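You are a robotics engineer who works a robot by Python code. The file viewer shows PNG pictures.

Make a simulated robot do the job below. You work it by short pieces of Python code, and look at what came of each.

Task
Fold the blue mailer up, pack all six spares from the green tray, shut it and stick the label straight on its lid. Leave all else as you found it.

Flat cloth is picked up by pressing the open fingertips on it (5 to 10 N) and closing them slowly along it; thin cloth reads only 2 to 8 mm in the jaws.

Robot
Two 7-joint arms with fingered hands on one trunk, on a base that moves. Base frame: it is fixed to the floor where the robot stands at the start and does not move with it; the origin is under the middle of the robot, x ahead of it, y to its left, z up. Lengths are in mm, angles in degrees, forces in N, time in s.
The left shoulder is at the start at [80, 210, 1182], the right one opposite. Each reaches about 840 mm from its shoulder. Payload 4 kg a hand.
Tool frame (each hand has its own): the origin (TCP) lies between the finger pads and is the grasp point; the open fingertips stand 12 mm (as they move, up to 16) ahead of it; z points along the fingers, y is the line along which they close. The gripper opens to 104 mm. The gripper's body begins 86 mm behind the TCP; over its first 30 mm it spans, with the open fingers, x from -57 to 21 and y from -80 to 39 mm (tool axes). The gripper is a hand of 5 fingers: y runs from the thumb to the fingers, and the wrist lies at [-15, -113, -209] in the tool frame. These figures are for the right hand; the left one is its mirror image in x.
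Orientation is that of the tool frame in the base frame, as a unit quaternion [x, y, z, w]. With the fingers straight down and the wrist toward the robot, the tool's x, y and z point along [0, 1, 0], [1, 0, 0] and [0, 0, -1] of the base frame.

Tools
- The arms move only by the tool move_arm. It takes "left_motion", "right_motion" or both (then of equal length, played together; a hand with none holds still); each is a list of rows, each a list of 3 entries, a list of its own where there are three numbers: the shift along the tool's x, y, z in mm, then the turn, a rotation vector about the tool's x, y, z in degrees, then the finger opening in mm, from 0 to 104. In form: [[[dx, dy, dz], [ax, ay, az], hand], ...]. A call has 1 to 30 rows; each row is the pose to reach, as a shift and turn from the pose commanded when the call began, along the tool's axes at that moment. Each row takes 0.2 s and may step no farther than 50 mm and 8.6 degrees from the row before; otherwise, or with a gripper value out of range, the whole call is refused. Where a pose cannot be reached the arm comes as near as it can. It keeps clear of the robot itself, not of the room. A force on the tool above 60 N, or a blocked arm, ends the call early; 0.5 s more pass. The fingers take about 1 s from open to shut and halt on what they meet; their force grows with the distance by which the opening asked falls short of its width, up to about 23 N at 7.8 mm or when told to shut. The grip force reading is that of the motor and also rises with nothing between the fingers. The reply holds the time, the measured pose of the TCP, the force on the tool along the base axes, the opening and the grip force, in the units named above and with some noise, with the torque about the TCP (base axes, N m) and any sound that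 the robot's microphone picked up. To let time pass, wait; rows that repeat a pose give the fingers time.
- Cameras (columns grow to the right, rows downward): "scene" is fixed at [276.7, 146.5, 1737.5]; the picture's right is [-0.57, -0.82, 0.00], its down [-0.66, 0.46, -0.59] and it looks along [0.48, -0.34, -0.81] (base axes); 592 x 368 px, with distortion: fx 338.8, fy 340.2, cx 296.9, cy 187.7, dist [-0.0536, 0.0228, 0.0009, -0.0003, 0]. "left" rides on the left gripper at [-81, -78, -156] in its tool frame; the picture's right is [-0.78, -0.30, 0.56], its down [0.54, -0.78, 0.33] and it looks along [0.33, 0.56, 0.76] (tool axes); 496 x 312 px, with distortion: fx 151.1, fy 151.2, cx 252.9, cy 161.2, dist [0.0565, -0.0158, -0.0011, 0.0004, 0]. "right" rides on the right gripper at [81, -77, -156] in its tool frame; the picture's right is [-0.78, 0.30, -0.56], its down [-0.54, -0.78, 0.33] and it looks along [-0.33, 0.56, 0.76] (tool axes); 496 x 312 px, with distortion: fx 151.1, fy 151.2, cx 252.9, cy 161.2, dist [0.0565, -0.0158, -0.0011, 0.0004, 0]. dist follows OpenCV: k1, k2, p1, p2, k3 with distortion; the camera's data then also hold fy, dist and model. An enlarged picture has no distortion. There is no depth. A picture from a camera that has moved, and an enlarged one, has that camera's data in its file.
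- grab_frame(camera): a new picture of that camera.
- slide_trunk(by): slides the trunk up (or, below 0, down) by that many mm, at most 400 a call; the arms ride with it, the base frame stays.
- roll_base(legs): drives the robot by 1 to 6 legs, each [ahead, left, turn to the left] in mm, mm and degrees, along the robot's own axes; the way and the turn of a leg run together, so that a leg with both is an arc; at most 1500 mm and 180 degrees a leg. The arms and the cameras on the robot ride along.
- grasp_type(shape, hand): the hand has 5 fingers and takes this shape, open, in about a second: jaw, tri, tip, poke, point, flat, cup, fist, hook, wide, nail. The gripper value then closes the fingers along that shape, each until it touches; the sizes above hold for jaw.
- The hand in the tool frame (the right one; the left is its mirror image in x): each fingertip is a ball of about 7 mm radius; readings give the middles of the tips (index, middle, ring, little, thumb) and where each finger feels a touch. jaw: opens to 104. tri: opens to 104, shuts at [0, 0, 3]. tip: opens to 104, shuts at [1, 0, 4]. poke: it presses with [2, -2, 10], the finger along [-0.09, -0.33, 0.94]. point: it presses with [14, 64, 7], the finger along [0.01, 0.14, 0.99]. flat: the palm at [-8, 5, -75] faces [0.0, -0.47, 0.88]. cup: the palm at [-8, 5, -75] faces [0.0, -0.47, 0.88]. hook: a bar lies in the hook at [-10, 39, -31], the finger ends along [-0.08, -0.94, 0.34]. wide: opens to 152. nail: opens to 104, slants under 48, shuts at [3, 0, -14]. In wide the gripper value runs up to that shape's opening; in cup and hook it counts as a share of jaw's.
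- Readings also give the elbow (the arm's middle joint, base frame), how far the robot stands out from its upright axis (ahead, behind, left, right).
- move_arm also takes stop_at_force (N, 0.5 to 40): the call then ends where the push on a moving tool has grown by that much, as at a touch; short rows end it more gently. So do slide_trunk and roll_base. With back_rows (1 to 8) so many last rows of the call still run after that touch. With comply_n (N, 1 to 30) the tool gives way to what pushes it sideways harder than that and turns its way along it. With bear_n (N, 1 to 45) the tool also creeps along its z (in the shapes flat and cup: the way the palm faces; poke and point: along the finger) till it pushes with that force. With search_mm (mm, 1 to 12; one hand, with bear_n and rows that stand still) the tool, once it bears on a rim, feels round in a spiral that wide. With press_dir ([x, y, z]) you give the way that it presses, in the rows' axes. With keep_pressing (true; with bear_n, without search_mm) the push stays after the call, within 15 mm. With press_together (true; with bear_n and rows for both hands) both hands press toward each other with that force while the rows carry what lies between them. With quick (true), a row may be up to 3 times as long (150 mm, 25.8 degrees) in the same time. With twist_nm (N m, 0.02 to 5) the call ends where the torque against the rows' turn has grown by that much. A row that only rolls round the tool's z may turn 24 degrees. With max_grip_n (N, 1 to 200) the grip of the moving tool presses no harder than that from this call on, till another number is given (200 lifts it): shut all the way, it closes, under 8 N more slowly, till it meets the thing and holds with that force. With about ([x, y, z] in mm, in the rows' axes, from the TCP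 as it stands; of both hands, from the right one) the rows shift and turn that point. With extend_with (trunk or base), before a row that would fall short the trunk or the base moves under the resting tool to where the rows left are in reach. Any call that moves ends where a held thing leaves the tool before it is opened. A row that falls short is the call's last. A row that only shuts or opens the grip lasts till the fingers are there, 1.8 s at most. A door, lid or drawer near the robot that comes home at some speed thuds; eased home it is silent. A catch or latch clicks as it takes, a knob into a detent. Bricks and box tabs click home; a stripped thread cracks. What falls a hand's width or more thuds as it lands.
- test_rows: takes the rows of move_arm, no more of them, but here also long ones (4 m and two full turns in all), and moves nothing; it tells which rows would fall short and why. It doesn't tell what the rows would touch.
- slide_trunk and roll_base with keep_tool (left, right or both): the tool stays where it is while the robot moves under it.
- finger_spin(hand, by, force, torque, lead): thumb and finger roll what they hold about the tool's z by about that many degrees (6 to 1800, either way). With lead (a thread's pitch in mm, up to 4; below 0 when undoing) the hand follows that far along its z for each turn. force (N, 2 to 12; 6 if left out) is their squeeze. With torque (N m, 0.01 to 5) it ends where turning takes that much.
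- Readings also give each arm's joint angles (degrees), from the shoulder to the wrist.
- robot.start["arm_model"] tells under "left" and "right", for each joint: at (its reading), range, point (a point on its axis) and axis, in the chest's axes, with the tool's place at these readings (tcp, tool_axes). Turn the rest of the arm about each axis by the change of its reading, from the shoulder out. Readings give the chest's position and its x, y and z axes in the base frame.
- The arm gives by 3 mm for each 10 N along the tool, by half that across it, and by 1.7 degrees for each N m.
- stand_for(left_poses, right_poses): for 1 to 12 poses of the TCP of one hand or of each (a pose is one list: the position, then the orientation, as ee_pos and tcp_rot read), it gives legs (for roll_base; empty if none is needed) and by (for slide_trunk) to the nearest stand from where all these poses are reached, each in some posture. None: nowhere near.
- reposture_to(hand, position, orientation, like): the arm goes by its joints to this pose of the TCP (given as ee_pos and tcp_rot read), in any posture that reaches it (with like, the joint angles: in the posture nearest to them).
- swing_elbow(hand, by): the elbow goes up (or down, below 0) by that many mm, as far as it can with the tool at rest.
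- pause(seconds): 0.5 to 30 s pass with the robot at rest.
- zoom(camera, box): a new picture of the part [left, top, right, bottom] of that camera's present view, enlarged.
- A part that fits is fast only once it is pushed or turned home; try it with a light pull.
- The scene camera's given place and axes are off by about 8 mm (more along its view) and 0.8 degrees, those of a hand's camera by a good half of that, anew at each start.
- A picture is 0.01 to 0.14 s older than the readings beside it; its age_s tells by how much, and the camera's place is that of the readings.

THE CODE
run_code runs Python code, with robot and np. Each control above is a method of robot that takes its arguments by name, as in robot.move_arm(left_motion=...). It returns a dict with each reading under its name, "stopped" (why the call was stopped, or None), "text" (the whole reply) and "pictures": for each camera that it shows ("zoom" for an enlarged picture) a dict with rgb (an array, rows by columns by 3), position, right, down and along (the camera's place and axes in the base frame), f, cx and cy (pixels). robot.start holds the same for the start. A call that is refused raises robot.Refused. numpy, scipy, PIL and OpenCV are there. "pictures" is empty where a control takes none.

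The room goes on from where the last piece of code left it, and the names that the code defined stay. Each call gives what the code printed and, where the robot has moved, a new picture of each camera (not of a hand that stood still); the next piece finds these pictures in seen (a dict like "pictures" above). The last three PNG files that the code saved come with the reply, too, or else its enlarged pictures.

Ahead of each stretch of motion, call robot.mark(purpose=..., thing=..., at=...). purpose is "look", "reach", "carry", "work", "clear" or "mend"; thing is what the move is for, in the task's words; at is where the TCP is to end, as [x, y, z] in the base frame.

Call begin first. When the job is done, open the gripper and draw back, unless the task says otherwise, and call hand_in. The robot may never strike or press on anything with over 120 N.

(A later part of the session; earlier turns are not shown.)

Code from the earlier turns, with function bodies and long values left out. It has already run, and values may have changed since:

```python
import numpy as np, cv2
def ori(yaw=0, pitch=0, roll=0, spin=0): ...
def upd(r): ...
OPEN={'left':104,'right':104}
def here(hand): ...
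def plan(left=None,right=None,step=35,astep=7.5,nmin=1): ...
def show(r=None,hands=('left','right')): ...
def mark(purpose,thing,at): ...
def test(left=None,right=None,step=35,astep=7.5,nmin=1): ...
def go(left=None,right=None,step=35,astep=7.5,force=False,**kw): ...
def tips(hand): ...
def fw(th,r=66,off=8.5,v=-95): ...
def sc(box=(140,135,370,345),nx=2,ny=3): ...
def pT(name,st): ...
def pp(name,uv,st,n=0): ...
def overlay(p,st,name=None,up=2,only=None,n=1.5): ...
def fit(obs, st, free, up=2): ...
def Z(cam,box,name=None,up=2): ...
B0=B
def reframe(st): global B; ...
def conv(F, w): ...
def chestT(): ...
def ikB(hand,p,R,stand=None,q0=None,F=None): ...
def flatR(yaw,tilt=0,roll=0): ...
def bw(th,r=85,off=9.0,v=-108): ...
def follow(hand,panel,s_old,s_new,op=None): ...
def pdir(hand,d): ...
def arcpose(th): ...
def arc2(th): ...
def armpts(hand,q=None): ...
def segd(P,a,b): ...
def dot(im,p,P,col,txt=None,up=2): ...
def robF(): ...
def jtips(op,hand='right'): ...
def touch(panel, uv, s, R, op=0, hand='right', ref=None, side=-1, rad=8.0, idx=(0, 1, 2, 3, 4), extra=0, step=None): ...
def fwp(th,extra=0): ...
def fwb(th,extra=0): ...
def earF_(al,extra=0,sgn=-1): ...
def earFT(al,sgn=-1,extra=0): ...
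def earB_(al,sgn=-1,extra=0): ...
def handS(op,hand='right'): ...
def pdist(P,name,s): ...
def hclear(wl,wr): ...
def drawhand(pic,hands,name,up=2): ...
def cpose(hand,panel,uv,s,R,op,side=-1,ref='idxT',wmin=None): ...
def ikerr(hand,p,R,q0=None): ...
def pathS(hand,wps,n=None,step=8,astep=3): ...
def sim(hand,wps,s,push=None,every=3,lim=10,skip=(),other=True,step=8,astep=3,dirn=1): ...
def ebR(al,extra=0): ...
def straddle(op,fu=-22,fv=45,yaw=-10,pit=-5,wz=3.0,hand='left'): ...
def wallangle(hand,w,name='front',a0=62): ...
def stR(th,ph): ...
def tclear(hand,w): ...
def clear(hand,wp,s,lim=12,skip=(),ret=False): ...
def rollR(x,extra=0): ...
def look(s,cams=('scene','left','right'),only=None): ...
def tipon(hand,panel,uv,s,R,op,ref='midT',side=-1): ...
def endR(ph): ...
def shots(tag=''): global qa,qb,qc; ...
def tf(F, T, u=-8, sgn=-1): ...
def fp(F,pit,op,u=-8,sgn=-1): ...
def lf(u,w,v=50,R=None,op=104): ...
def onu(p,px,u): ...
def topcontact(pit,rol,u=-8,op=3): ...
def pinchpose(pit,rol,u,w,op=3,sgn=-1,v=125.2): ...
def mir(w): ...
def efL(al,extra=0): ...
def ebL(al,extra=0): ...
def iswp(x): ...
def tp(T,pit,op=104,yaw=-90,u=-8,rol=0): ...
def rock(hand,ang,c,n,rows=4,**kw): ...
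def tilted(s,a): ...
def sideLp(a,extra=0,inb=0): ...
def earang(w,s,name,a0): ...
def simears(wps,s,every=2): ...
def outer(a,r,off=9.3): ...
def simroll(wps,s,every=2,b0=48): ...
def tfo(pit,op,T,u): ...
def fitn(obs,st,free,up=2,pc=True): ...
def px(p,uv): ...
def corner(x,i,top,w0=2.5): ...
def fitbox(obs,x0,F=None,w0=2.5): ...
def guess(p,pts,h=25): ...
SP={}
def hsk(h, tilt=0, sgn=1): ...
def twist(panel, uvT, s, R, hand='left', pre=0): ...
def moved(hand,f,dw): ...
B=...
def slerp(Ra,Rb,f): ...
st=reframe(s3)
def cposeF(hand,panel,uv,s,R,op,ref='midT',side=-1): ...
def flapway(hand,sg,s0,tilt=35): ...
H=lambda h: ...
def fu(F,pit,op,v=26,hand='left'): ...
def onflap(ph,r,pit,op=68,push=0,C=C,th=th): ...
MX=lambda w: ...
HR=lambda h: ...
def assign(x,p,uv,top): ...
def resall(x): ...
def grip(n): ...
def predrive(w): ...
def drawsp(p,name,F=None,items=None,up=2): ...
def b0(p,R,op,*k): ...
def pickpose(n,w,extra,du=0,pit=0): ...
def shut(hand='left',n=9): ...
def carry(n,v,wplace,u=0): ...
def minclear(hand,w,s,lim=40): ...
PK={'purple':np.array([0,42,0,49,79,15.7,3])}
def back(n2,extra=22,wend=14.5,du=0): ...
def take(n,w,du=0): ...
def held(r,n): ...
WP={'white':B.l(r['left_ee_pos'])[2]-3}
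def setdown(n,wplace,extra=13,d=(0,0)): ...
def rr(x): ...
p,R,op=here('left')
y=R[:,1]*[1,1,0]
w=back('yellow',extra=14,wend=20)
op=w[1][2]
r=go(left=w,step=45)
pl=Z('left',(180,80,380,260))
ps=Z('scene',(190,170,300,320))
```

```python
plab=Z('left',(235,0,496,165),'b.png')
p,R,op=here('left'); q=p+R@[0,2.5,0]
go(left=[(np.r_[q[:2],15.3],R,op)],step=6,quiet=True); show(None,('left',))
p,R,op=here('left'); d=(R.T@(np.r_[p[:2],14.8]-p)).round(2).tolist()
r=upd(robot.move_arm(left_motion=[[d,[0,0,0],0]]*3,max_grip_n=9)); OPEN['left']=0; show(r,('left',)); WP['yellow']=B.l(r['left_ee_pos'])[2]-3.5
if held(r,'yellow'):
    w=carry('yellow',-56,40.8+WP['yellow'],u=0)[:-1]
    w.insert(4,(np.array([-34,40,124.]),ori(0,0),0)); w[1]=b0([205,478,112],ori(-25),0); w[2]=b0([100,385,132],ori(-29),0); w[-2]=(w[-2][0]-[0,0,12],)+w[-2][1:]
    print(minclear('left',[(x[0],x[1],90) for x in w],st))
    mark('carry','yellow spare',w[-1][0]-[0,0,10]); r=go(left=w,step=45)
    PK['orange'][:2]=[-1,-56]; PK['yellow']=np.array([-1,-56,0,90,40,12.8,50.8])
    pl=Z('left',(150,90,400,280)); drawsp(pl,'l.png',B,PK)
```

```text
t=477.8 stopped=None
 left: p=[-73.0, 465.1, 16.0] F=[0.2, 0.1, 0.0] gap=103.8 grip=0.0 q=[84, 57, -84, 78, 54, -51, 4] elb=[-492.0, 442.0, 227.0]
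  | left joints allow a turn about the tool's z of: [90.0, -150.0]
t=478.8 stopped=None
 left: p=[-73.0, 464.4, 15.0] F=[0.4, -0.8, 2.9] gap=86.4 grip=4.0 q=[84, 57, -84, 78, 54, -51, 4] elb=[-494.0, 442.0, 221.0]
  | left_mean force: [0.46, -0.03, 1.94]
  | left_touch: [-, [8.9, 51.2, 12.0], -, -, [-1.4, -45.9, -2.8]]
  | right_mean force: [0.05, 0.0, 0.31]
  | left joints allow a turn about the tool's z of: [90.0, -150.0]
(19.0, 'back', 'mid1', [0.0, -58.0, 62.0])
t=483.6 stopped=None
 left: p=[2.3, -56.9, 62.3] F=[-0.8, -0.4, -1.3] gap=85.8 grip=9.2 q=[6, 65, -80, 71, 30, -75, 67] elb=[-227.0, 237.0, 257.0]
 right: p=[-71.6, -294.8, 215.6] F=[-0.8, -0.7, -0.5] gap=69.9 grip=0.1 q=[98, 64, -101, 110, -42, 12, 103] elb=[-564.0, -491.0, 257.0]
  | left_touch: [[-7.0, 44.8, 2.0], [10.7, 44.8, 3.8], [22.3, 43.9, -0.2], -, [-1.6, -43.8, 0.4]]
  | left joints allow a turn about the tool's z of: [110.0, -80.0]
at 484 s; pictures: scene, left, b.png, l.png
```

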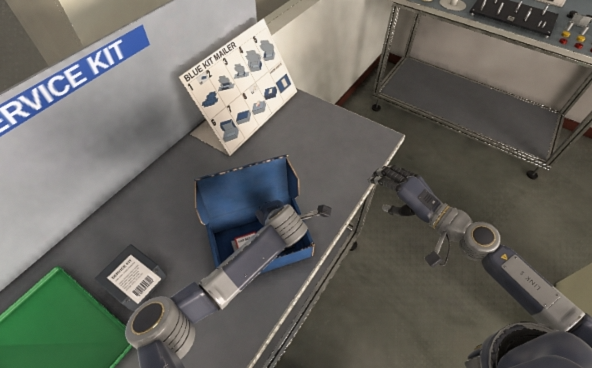

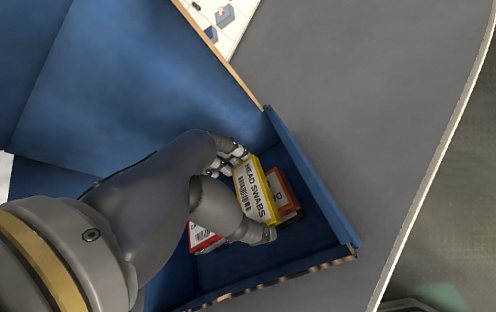

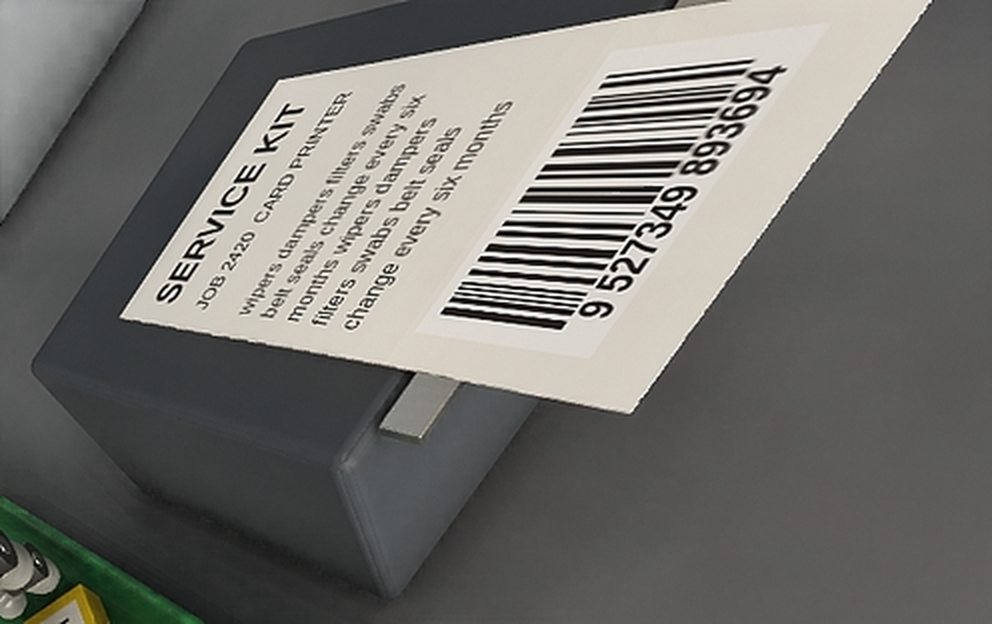

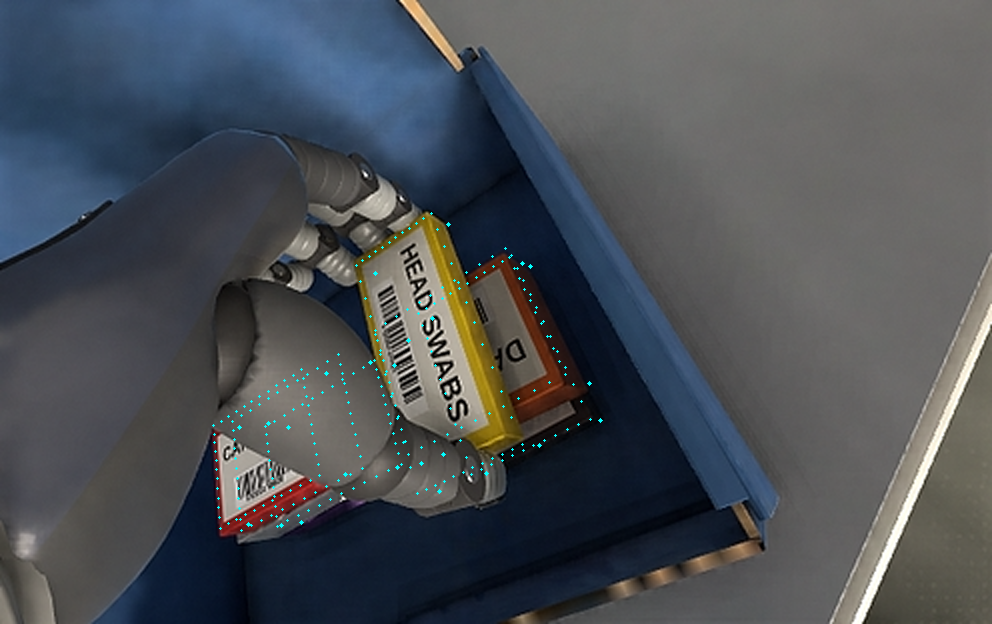

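```python
r=setdown('yellow',40.8+WP['yellow'],extra=14,d=(-3,0)); PK['yellow'][6]=40.8
def S_(th,ph,**k): return dict(st,lid=th+90-st['back'],tuck=ph,**k)
def outerpt(s_,sd,off):
    # centre of a ball 'off' above the outer face, sd mm from the tuck crease (sd>0: on the tuck flap)
    return pp('tuck',(316+sd,0),s_,-off) if sd>=0 else pp('lid',(316+sd,0),s_,-off)
def lidR(th,ph,sd,dl,pit,op=104,v=-3):
    s_=S_(th,ph); F=outerpt(s_,sd,8.8); a=np.radians(th); F=F-dl*np.array([-np.sin(a),0,np.cos(a)])
    return fu(F[[0,2]],pit,op,v,'right')
def flapHold(th,fl,R,a=88,d=40,op=8):
    s_=S_(th,55,flL=fl); return cposeF('left','flL',(156.4+a,117+d),s_,R,op)
RL=ori(-72,42)
p,R,op=here('left')
wl=[(p+[0,0,28],R,op,22),(np.array([-14,-40,116.]),ori(0,0),90),(np.array([-48,70,132.]),ori(-22,10),60),(np.array([-30,160,150.]),ori(-52,28),28),flapHold(-8,58,RL),flapHold(-8,76,RL)+(14,),flapHold(-8,93,RL)+(9,)]
R1=lidR(-8,49,9,-10,15)
wr=[(np.array([-25,-265,240.]),ori(20,34),90),(R1[0]+[6,-190,16],ori(8,19),104),(R1[0]+[5,-50,14],ori(2,15),104),R1+(22,)]
S2,N=plan(wl,wr,35,7); s0=S_(-8,49)
for i in range(N):
    a=(S2['left'][0][i],S2['left'][1][i].as_matrix(),S2['left'][2][i]); b=(S2['right'][0][i],S2['right'][1][i].as_matrix(),S2['right'][2][i])
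    print(i,a[0].round(0),b[0].round(0),hclear(a,b),{k:v[:2] for k,v in clear('left',a,s0,12).items()},{k:v[:2] for k,v in clear('right',b,s0,12).items()})
print(test(left=wl,right=wr,step=35,astep=7))
```

```text
set [  1.5 -56.   53.7] [0.1 0.8 2.1] None
0 [  1. -57.  73.] [ -58. -286.  223.] (103.0, 'camT', 'idxT') {} {}
1 [ -7. -48. 100.] [ -45. -278.  229.] (111.1, 'camT', 'idx1') {} {}
2 [-18. -26. 118.] [ -32. -269.  236.] (131.9, 'camT', 'camT') {} {}
3 [-28.   5. 123.] [ -17. -257.  242.] (134.5, 'camT', 'camT') {} {}
4 [-38.  36. 127.] [  -0. -241.  246.] (148.2, 'camT', 'camT') {} {}
5 [-47.  67. 132.] [  16. -224.  251.] (175.1, 'camT', 'camT') {} {}
6 [-45.  86. 135.] [  33. -208.  255.] (199.1, 'camT', 'camT') {} {}
7 [-41. 104. 139.] [  49. -192.  259.] (225.5, 'camT', 'camT') {} {}
8 [-38. 121. 142.] [  59. -172.  261.] (247.7, 'camT', 'camT') {} {}
9 [-34. 139. 146.] [  59. -149.  261.] (245.5, 'idx0', 'camT') {} {}
10 [-31. 157. 149.] [  59. -125.  261.] (241.4, 'idx0', 'camT') {} {}
11 [ -9. 161. 153.] [  59. -101.  260.] (231.1, 'idx0', 'camT') {} {}
12 [ 17. 162. 156.] [ 58. -78. 260.] (221.9, 'idx0', 'camT') {'flL': (9.5, 'mid2')} {}
13 [ 43. 163. 160.] [ 58. -54. 260.] (205.6, 'idx1', 'thbT') {'flL': (6.3, 'idxT')} {}
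14 [ 61. 161. 163.] [ 57. -35. 258.] (189.1, 'mid0', 'idxT') {'flL': (11.0, 'idxT')} {}
15 [ 52. 151. 164.] [ 56. -21. 254.] (164.2, 'idx1', 'thbT') {'flL': (-1.1, 'idxT')} {}
16 [ 48. 143. 164.] [ 55.  -6. 250.] (141.1, 'idx1', 'thbT') {'flL': (-8.8, 'idx2')} {'tuck': (11.3, 'midT')}
17 [ 45. 135. 165.] [ 53.   8. 246.] (118.3, 'idx1', 'thbT') {'flL': (-9.4, 'mid1')} {'tuck': (7.5, 'midT')}
(True, '18 rows: every row is in reach')
at 486 s; pictures: scene, left
```

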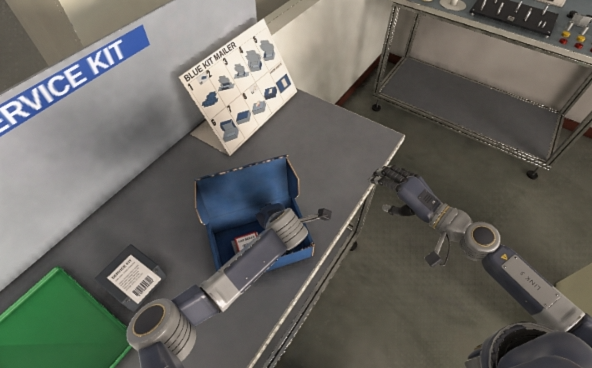

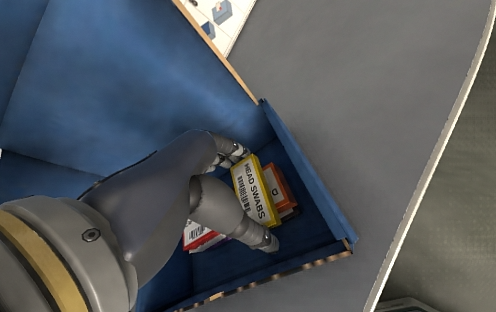

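```python
import inspect
print(st)
print('wl',[(np.round(w[0],1).tolist(),w[2]) for w in wl])
print('wr',[(np.round(w[0],1).tolist(),w[2]) for w in wr])
print(here('left'));print(here('right'))
Z('scene',(150,120,320,320),'a.png')
```

```text
{'front': 86.8, 'back': 85.8, 'ebL': 90, 'ebR': 90, 'lid': -4, 'efL': 90, 'efR': 90, 'sideR': 90, 'spR': 90, 'inR': 90, 'sideL': 90, 'spL': 90, 'inL': 90, 'flL': 74, 'tuck': 49, 'flR': 84}
wl [([1.2, -57.2, 79.9], 103.94874161652454), ([-14.0, -40.0, 116.0], 90), ([-48.0, 70.0, 132.0], 60), ([-30.0, 160.0, 150.0], 28), ([63.1, 163.6, 162.3], 8), ([51.1, 151.0, 164.0], 8), ([45.0, 135.0, 164.8], 8)]
wr [([-25.0, -265.0, 240.0], 90), ([59.1, -182.0, 261.5], 104), ([58.1, -42.0, 259.5], 104), ([53.1, 8.0, 245.5], 104)]
(array([  1.18271927, -57.19870218,  51.9       ]), array([[-0.00127182,  0.99996067, -0.00877767],
       [ 0.99999774,  0.00128675,  0.00169512],
       [ 0.00170635, -0.0087755 , -0.99996004]]), 103.94874161652454)
(array([ -71.76142637, -294.7245568 ,  215.7       ]), array([[-0.42541647,  0.58253399,  0.69258572],
       [ 0.90499569,  0.27544602,  0.32421026],
       [-0.00190648,  0.76471147, -0.64437003]]), 70.0)
at 486 s; pictures: a.png
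```

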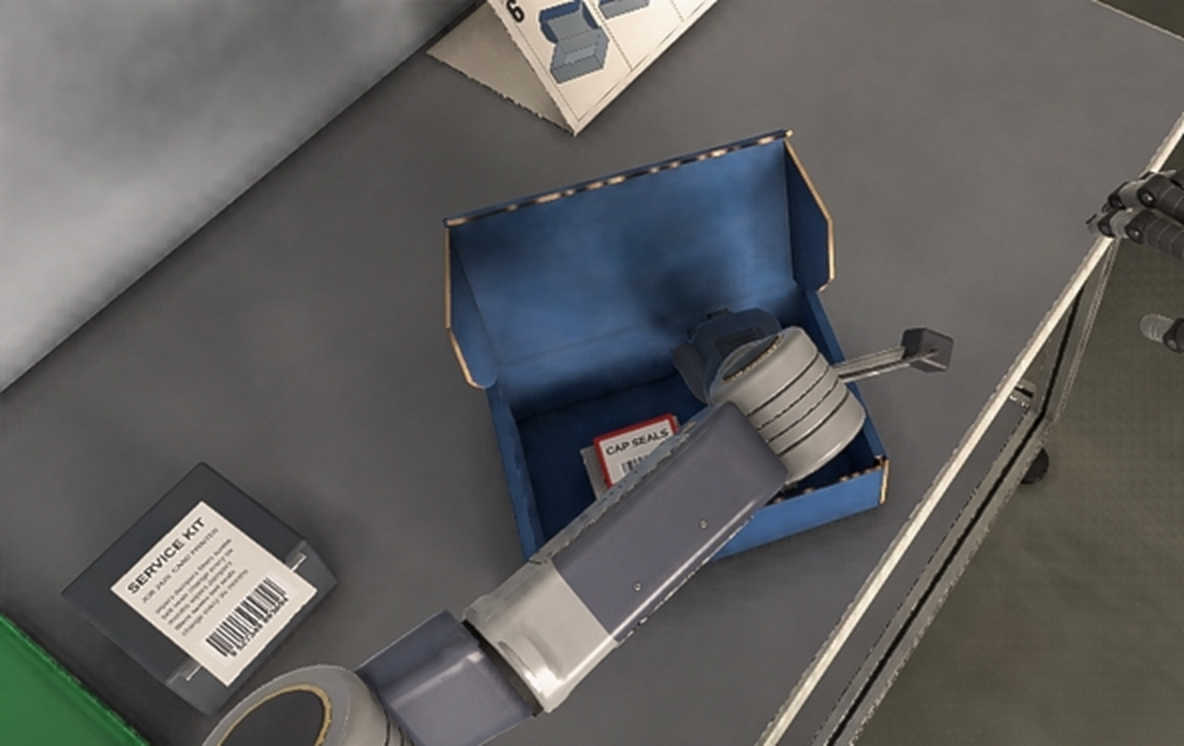

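```python
mark('reach','mailer lid and its left side flap',wr[-1][0])
r=go(left=wl,right=wr,step=35,astep=7)
print(tips('left'));print(tips('right'))
look(st)
```

```text
t=492.0 stopped=None
 left: p=[41.8, 135.9, 165.0] F=[-0.5, 1.2, -0.3] gap=7.9 grip=0.1 q=[42, 62, -65, 50, 132, -70, -87] elb=[-316.0, 378.0, 238.0]
 right: p=[55.4, 9.4, 247.5] F=[0.1, -0.1, 0.8] gap=99.3 grip=0.0 q=[7, 100, -96, 75, 51, -69, 77] elb=[-215.0, -290.0, 442.0]
  | left_touch: [-, [9.3, 31.1, -0.4], -, -, -]
  | left joints allow a turn about the tool's z of: [40.0, -60.0]
  | right joints allow a turn about the tool's z of: [80.0, -120.0]
[[ 39.6 123.8 169.4]
 [ 54.3 131.1 169.6]
 [ 70.3 136.7 171.5]
 [ 83.6 147.  183.2]
 [ 39.2 142.  155. ]]
[[108.7  15.8 257.3]
 [112.4  -1.7 258.2]
 [113.  -18.2 263.3]
 [106.2 -33.6 281.7]
 [ -1.6   9.2 230.6]]
at 492 s; pictures: scene, right, left, s.png, l.png, r.png
```

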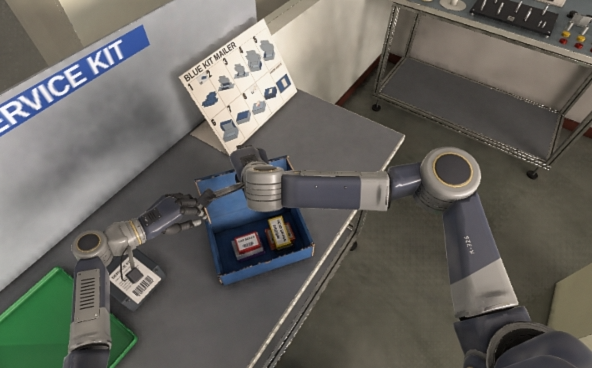

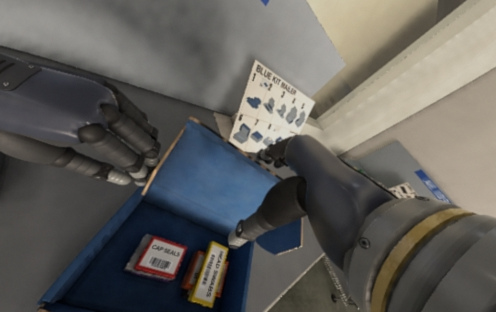

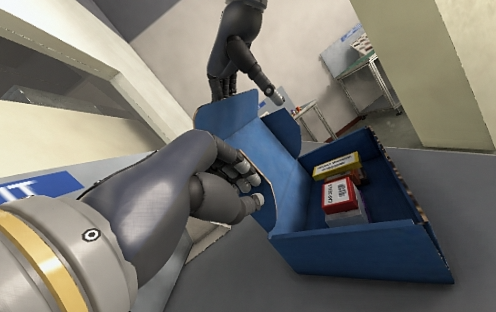

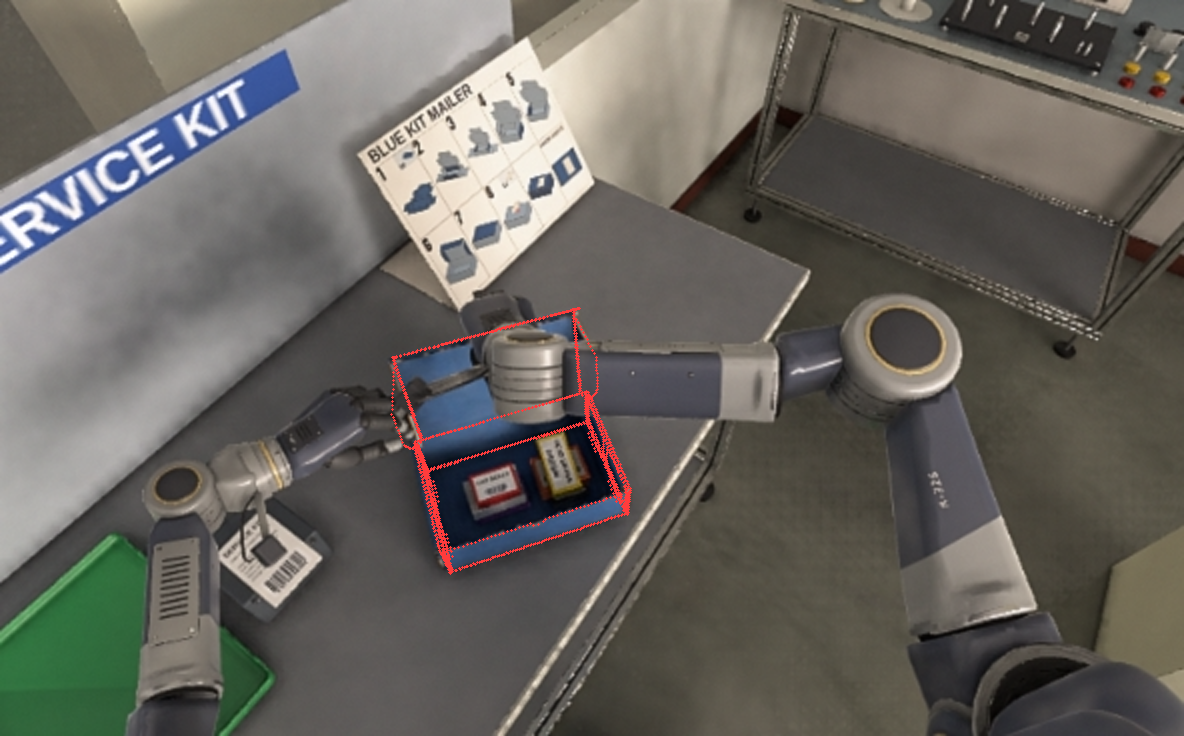

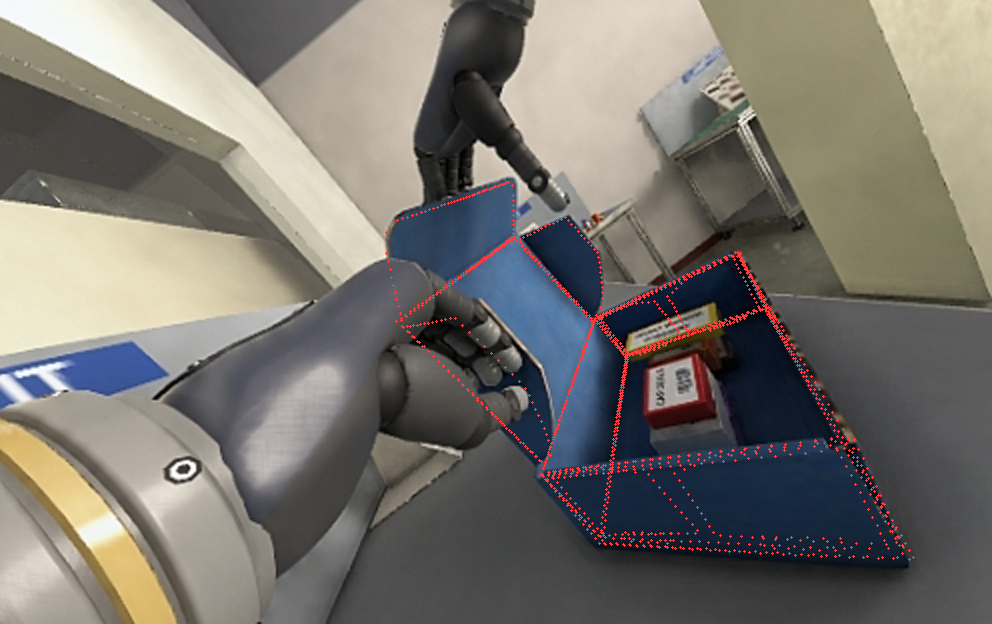

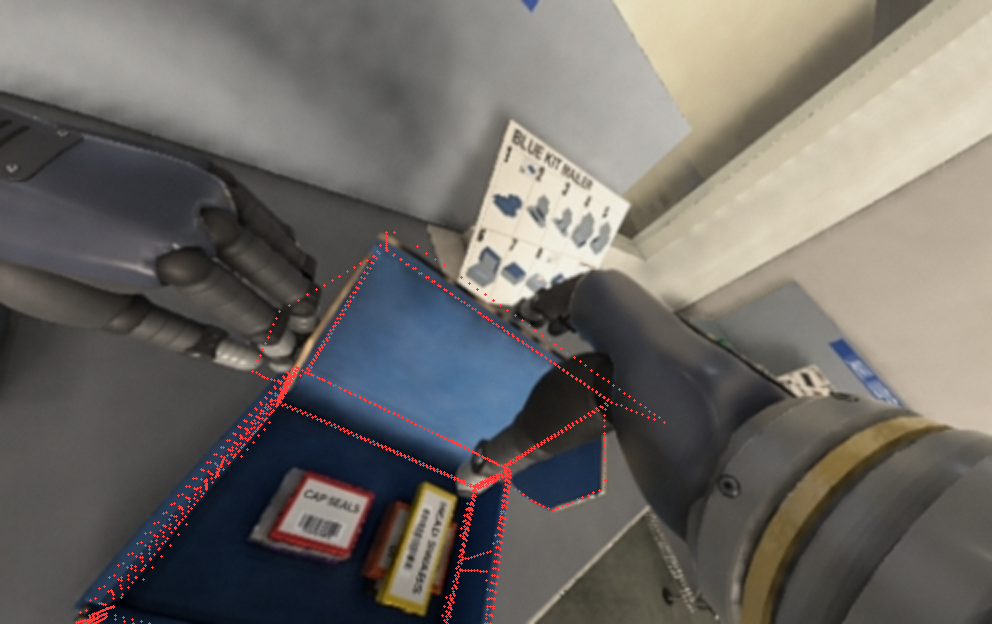

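```python
seq=[(-6,55,9,3,15),(4,62,9,6,14),(16,62,8,5,12),(32,58,6,3,8)]
wr1=[lidR(*s) for s in seq]; wl1=[flapHold(s[0],93,RL) for s in seq]
for a,b,s in zip(wl1,wr1,seq):
    print(s,np.round(a[0],1),np.round(b[0],1))
    print('  R tips',np.round(b[0]+(b[1]@jtips(104,'right').T).T,0).tolist())
print(test(left=wl1,right=wr1,step=20,astep=5))
print(hclear(wl1[-1],wr1[-1]))
for s,b in zip(seq,wr1):
    print(s); clear('right',b,S_(s[0],s[1],flL=93),lim=6)
```

```text
(-6, 55, 9, 3, 15) [ 41.8 135.  163.8] [ 44.1   8.  233.3]
  R tips [[102.0, 14.0, 246.0], [102.0, -3.0, 245.0], [102.0, -20.0, 249.0], [94.0, -35.0, 266.0], [-13.0, 8.0, 216.0]]
(4, 62, 9, 6, 14) [ 26.3 135.  157. ] [ 13.2   8.  230.9]
  R tips [[71.0, 14.0, 242.0], [71.0, -3.0, 241.0], [71.0, -20.0, 245.0], [64.0, -35.0, 263.0], [-45.0, 8.0, 214.0]]
(16, 62, 8, 5, 12) [  9.7 135.  145.4] [-20.4   8.  226.9]
  R tips [[38.0, 14.0, 236.0], [38.0, -3.0, 235.0], [38.0, -20.0, 239.0], [31.0, -35.0, 257.0], [-79.0, 8.0, 212.0]]
(32, 58, 6, 3, 8) [ -8.1 135.1 125.1] [-61.2   8.  213.8]
  R tips [[-2.0, 14.0, 219.0], [-2.0, -3.0, 218.0], [-2.0, -20.0, 222.0], [-7.0, -35.0, 241.0], [-120.0, 8.0, 203.0]]
(True, '7 rows: every row is in reach')
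(116.4, 'mid0', 'idxT')
(-6, 55, 9, 3, 15)
(4, 62, 9, 6, 14)
(16, 62, 8, 5, 12)
(32, 58, 6, 3, 8)
at 492 s; pictures: scene
```

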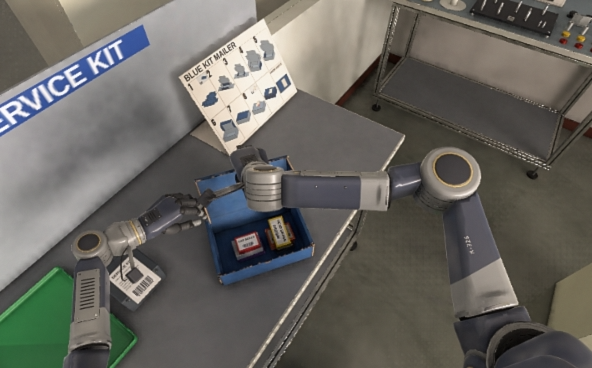

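```python
mark('work','mailer lid',wr1[-1][0])
r=go(left=wl1,right=wr1,step=20,astep=5)
print(tips('left'));print(tips('right'))
look(S_(32,58,flL=93))
```

```text
t=493.8 stopped=None
 left: p=[-6.7, 134.4, 126.1] F=[-0.7, 1.7, -0.2] gap=7.9 grip=0.1 q=[52, 53, -68, 61, 127, -68, -88] elb=[-364.0, 390.0, 203.0]
 right: p=[-61.1, 9.1, 215.6] F=[3.2, -1.0, 2.0] gap=96.3 grip=0.0 q=[10, 100, -95, 97, 53, -82, 91] elb=[-218.0, -302.0, 441.0]
  | left_touch: [-, [10.5, 31.9, -1.0], -, -, -]
  | right_touch: [[5.9, 59.5, 7.3], [-12.3, 63.4, 9.5], -, -, -]
  | left joints allow a turn about the tool's z of: [90.0, -50.0]
  | right joints allow a turn about the tool's z of: [130.0, -180.0]
[[ -8.9 122.2 130.4]
 [  6.7 127.6 130.5]
 [ 21.8 135.1 132.7]
 [ 35.1 145.4 144.5]
 [ -9.2 140.5 116.2]]
[[-1.000e-01  1.430e+01  2.232e+02]
 [-0.000e+00 -2.500e+00  2.227e+02]
 [-2.600e+00 -1.930e+01  2.258e+02]
 [-7.900e+00 -3.460e+01  2.447e+02]
 [-1.195e+02  9.700e+00  2.043e+02]]
at 495 s; pictures: scene, right, left, s.png, l.png, r.png
```

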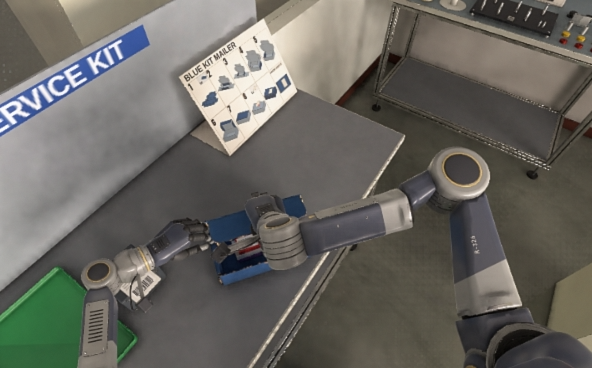

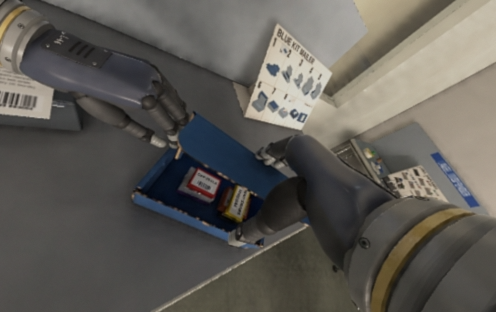

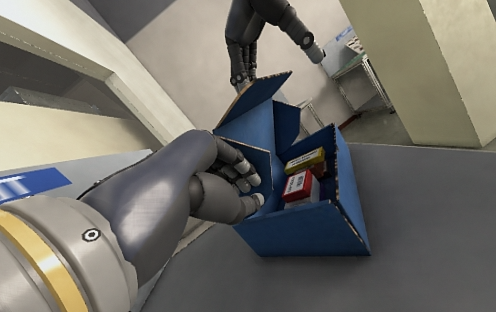

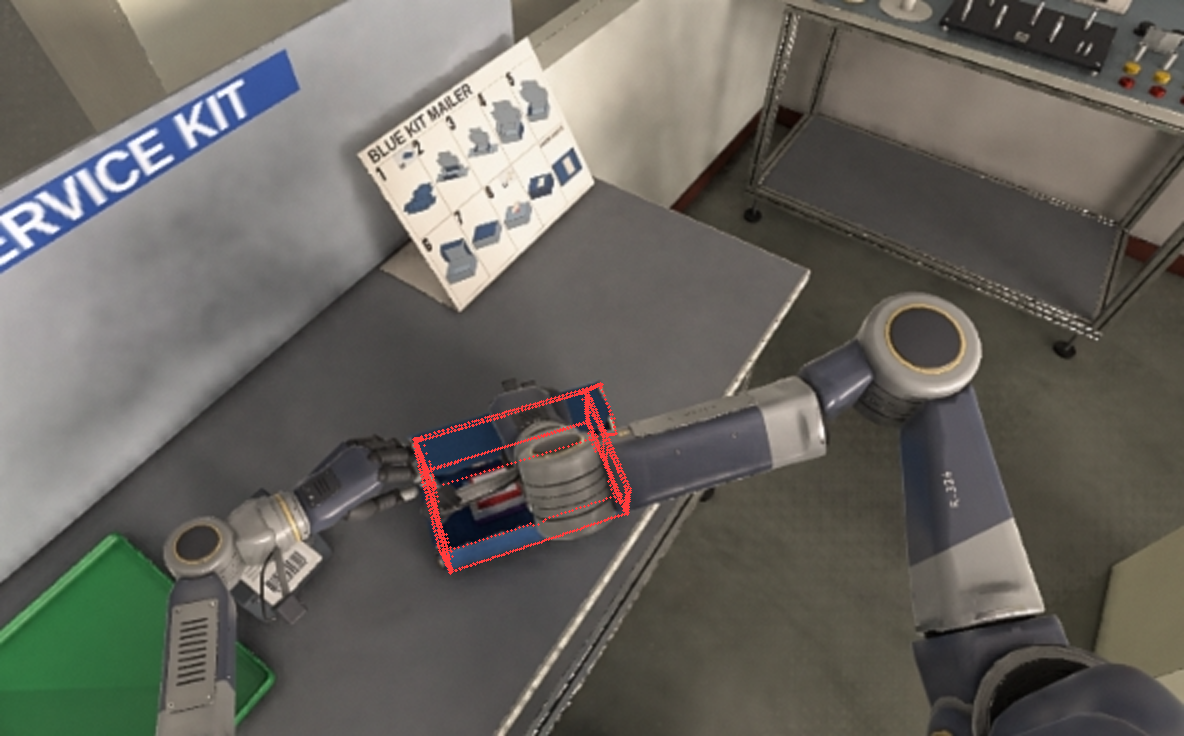

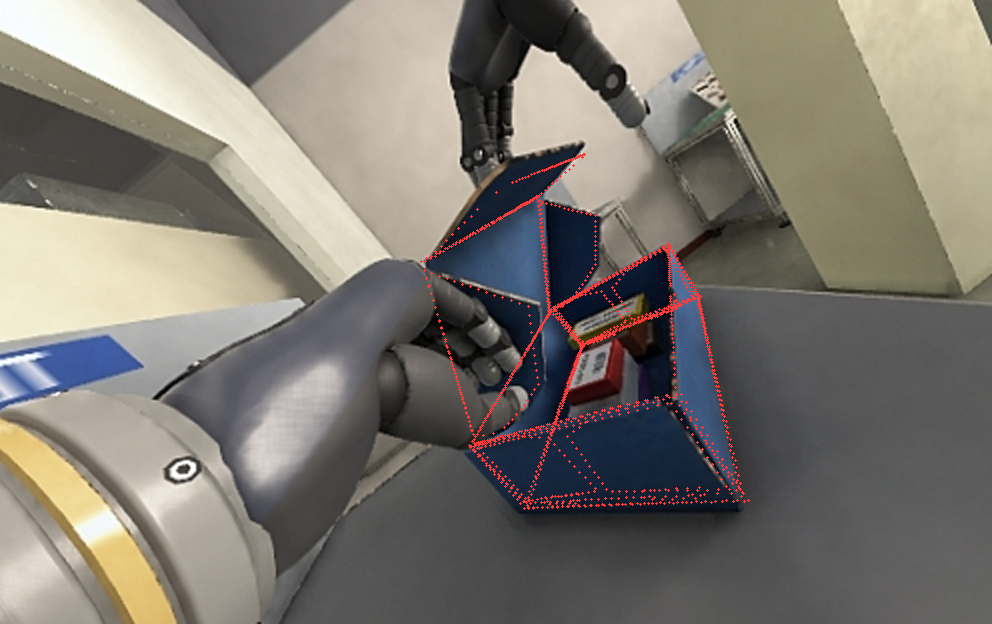

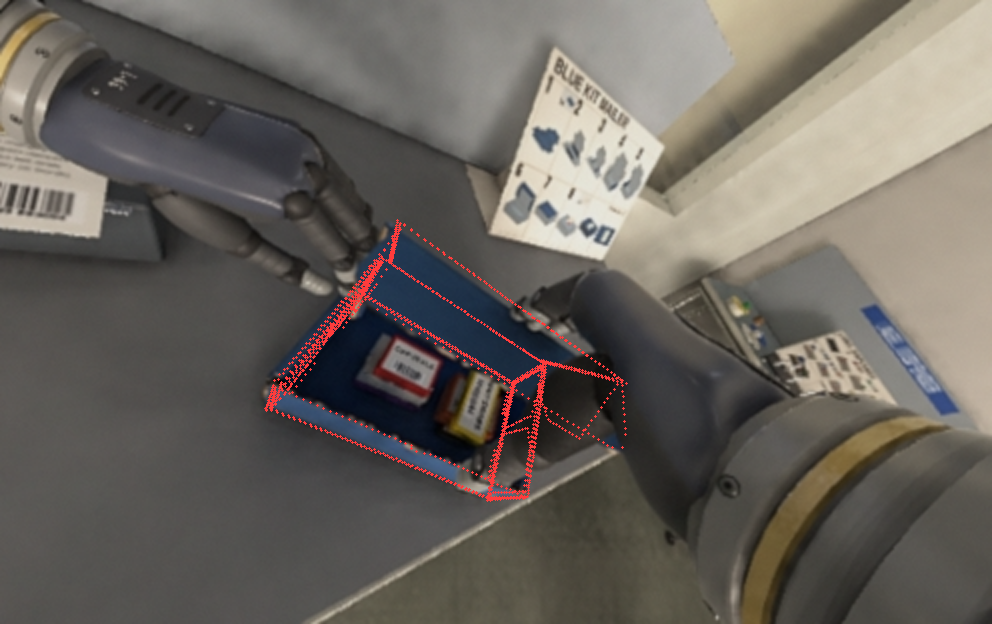

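```python
Z('left',(200,60,390,270),'a.png')
Z('left',(250,90,350,190),'b.png')
Z('scene',(190,170,330,300),'c.png')
```

```text
at 495 s; pictures: a.png, b.png, c.png
```

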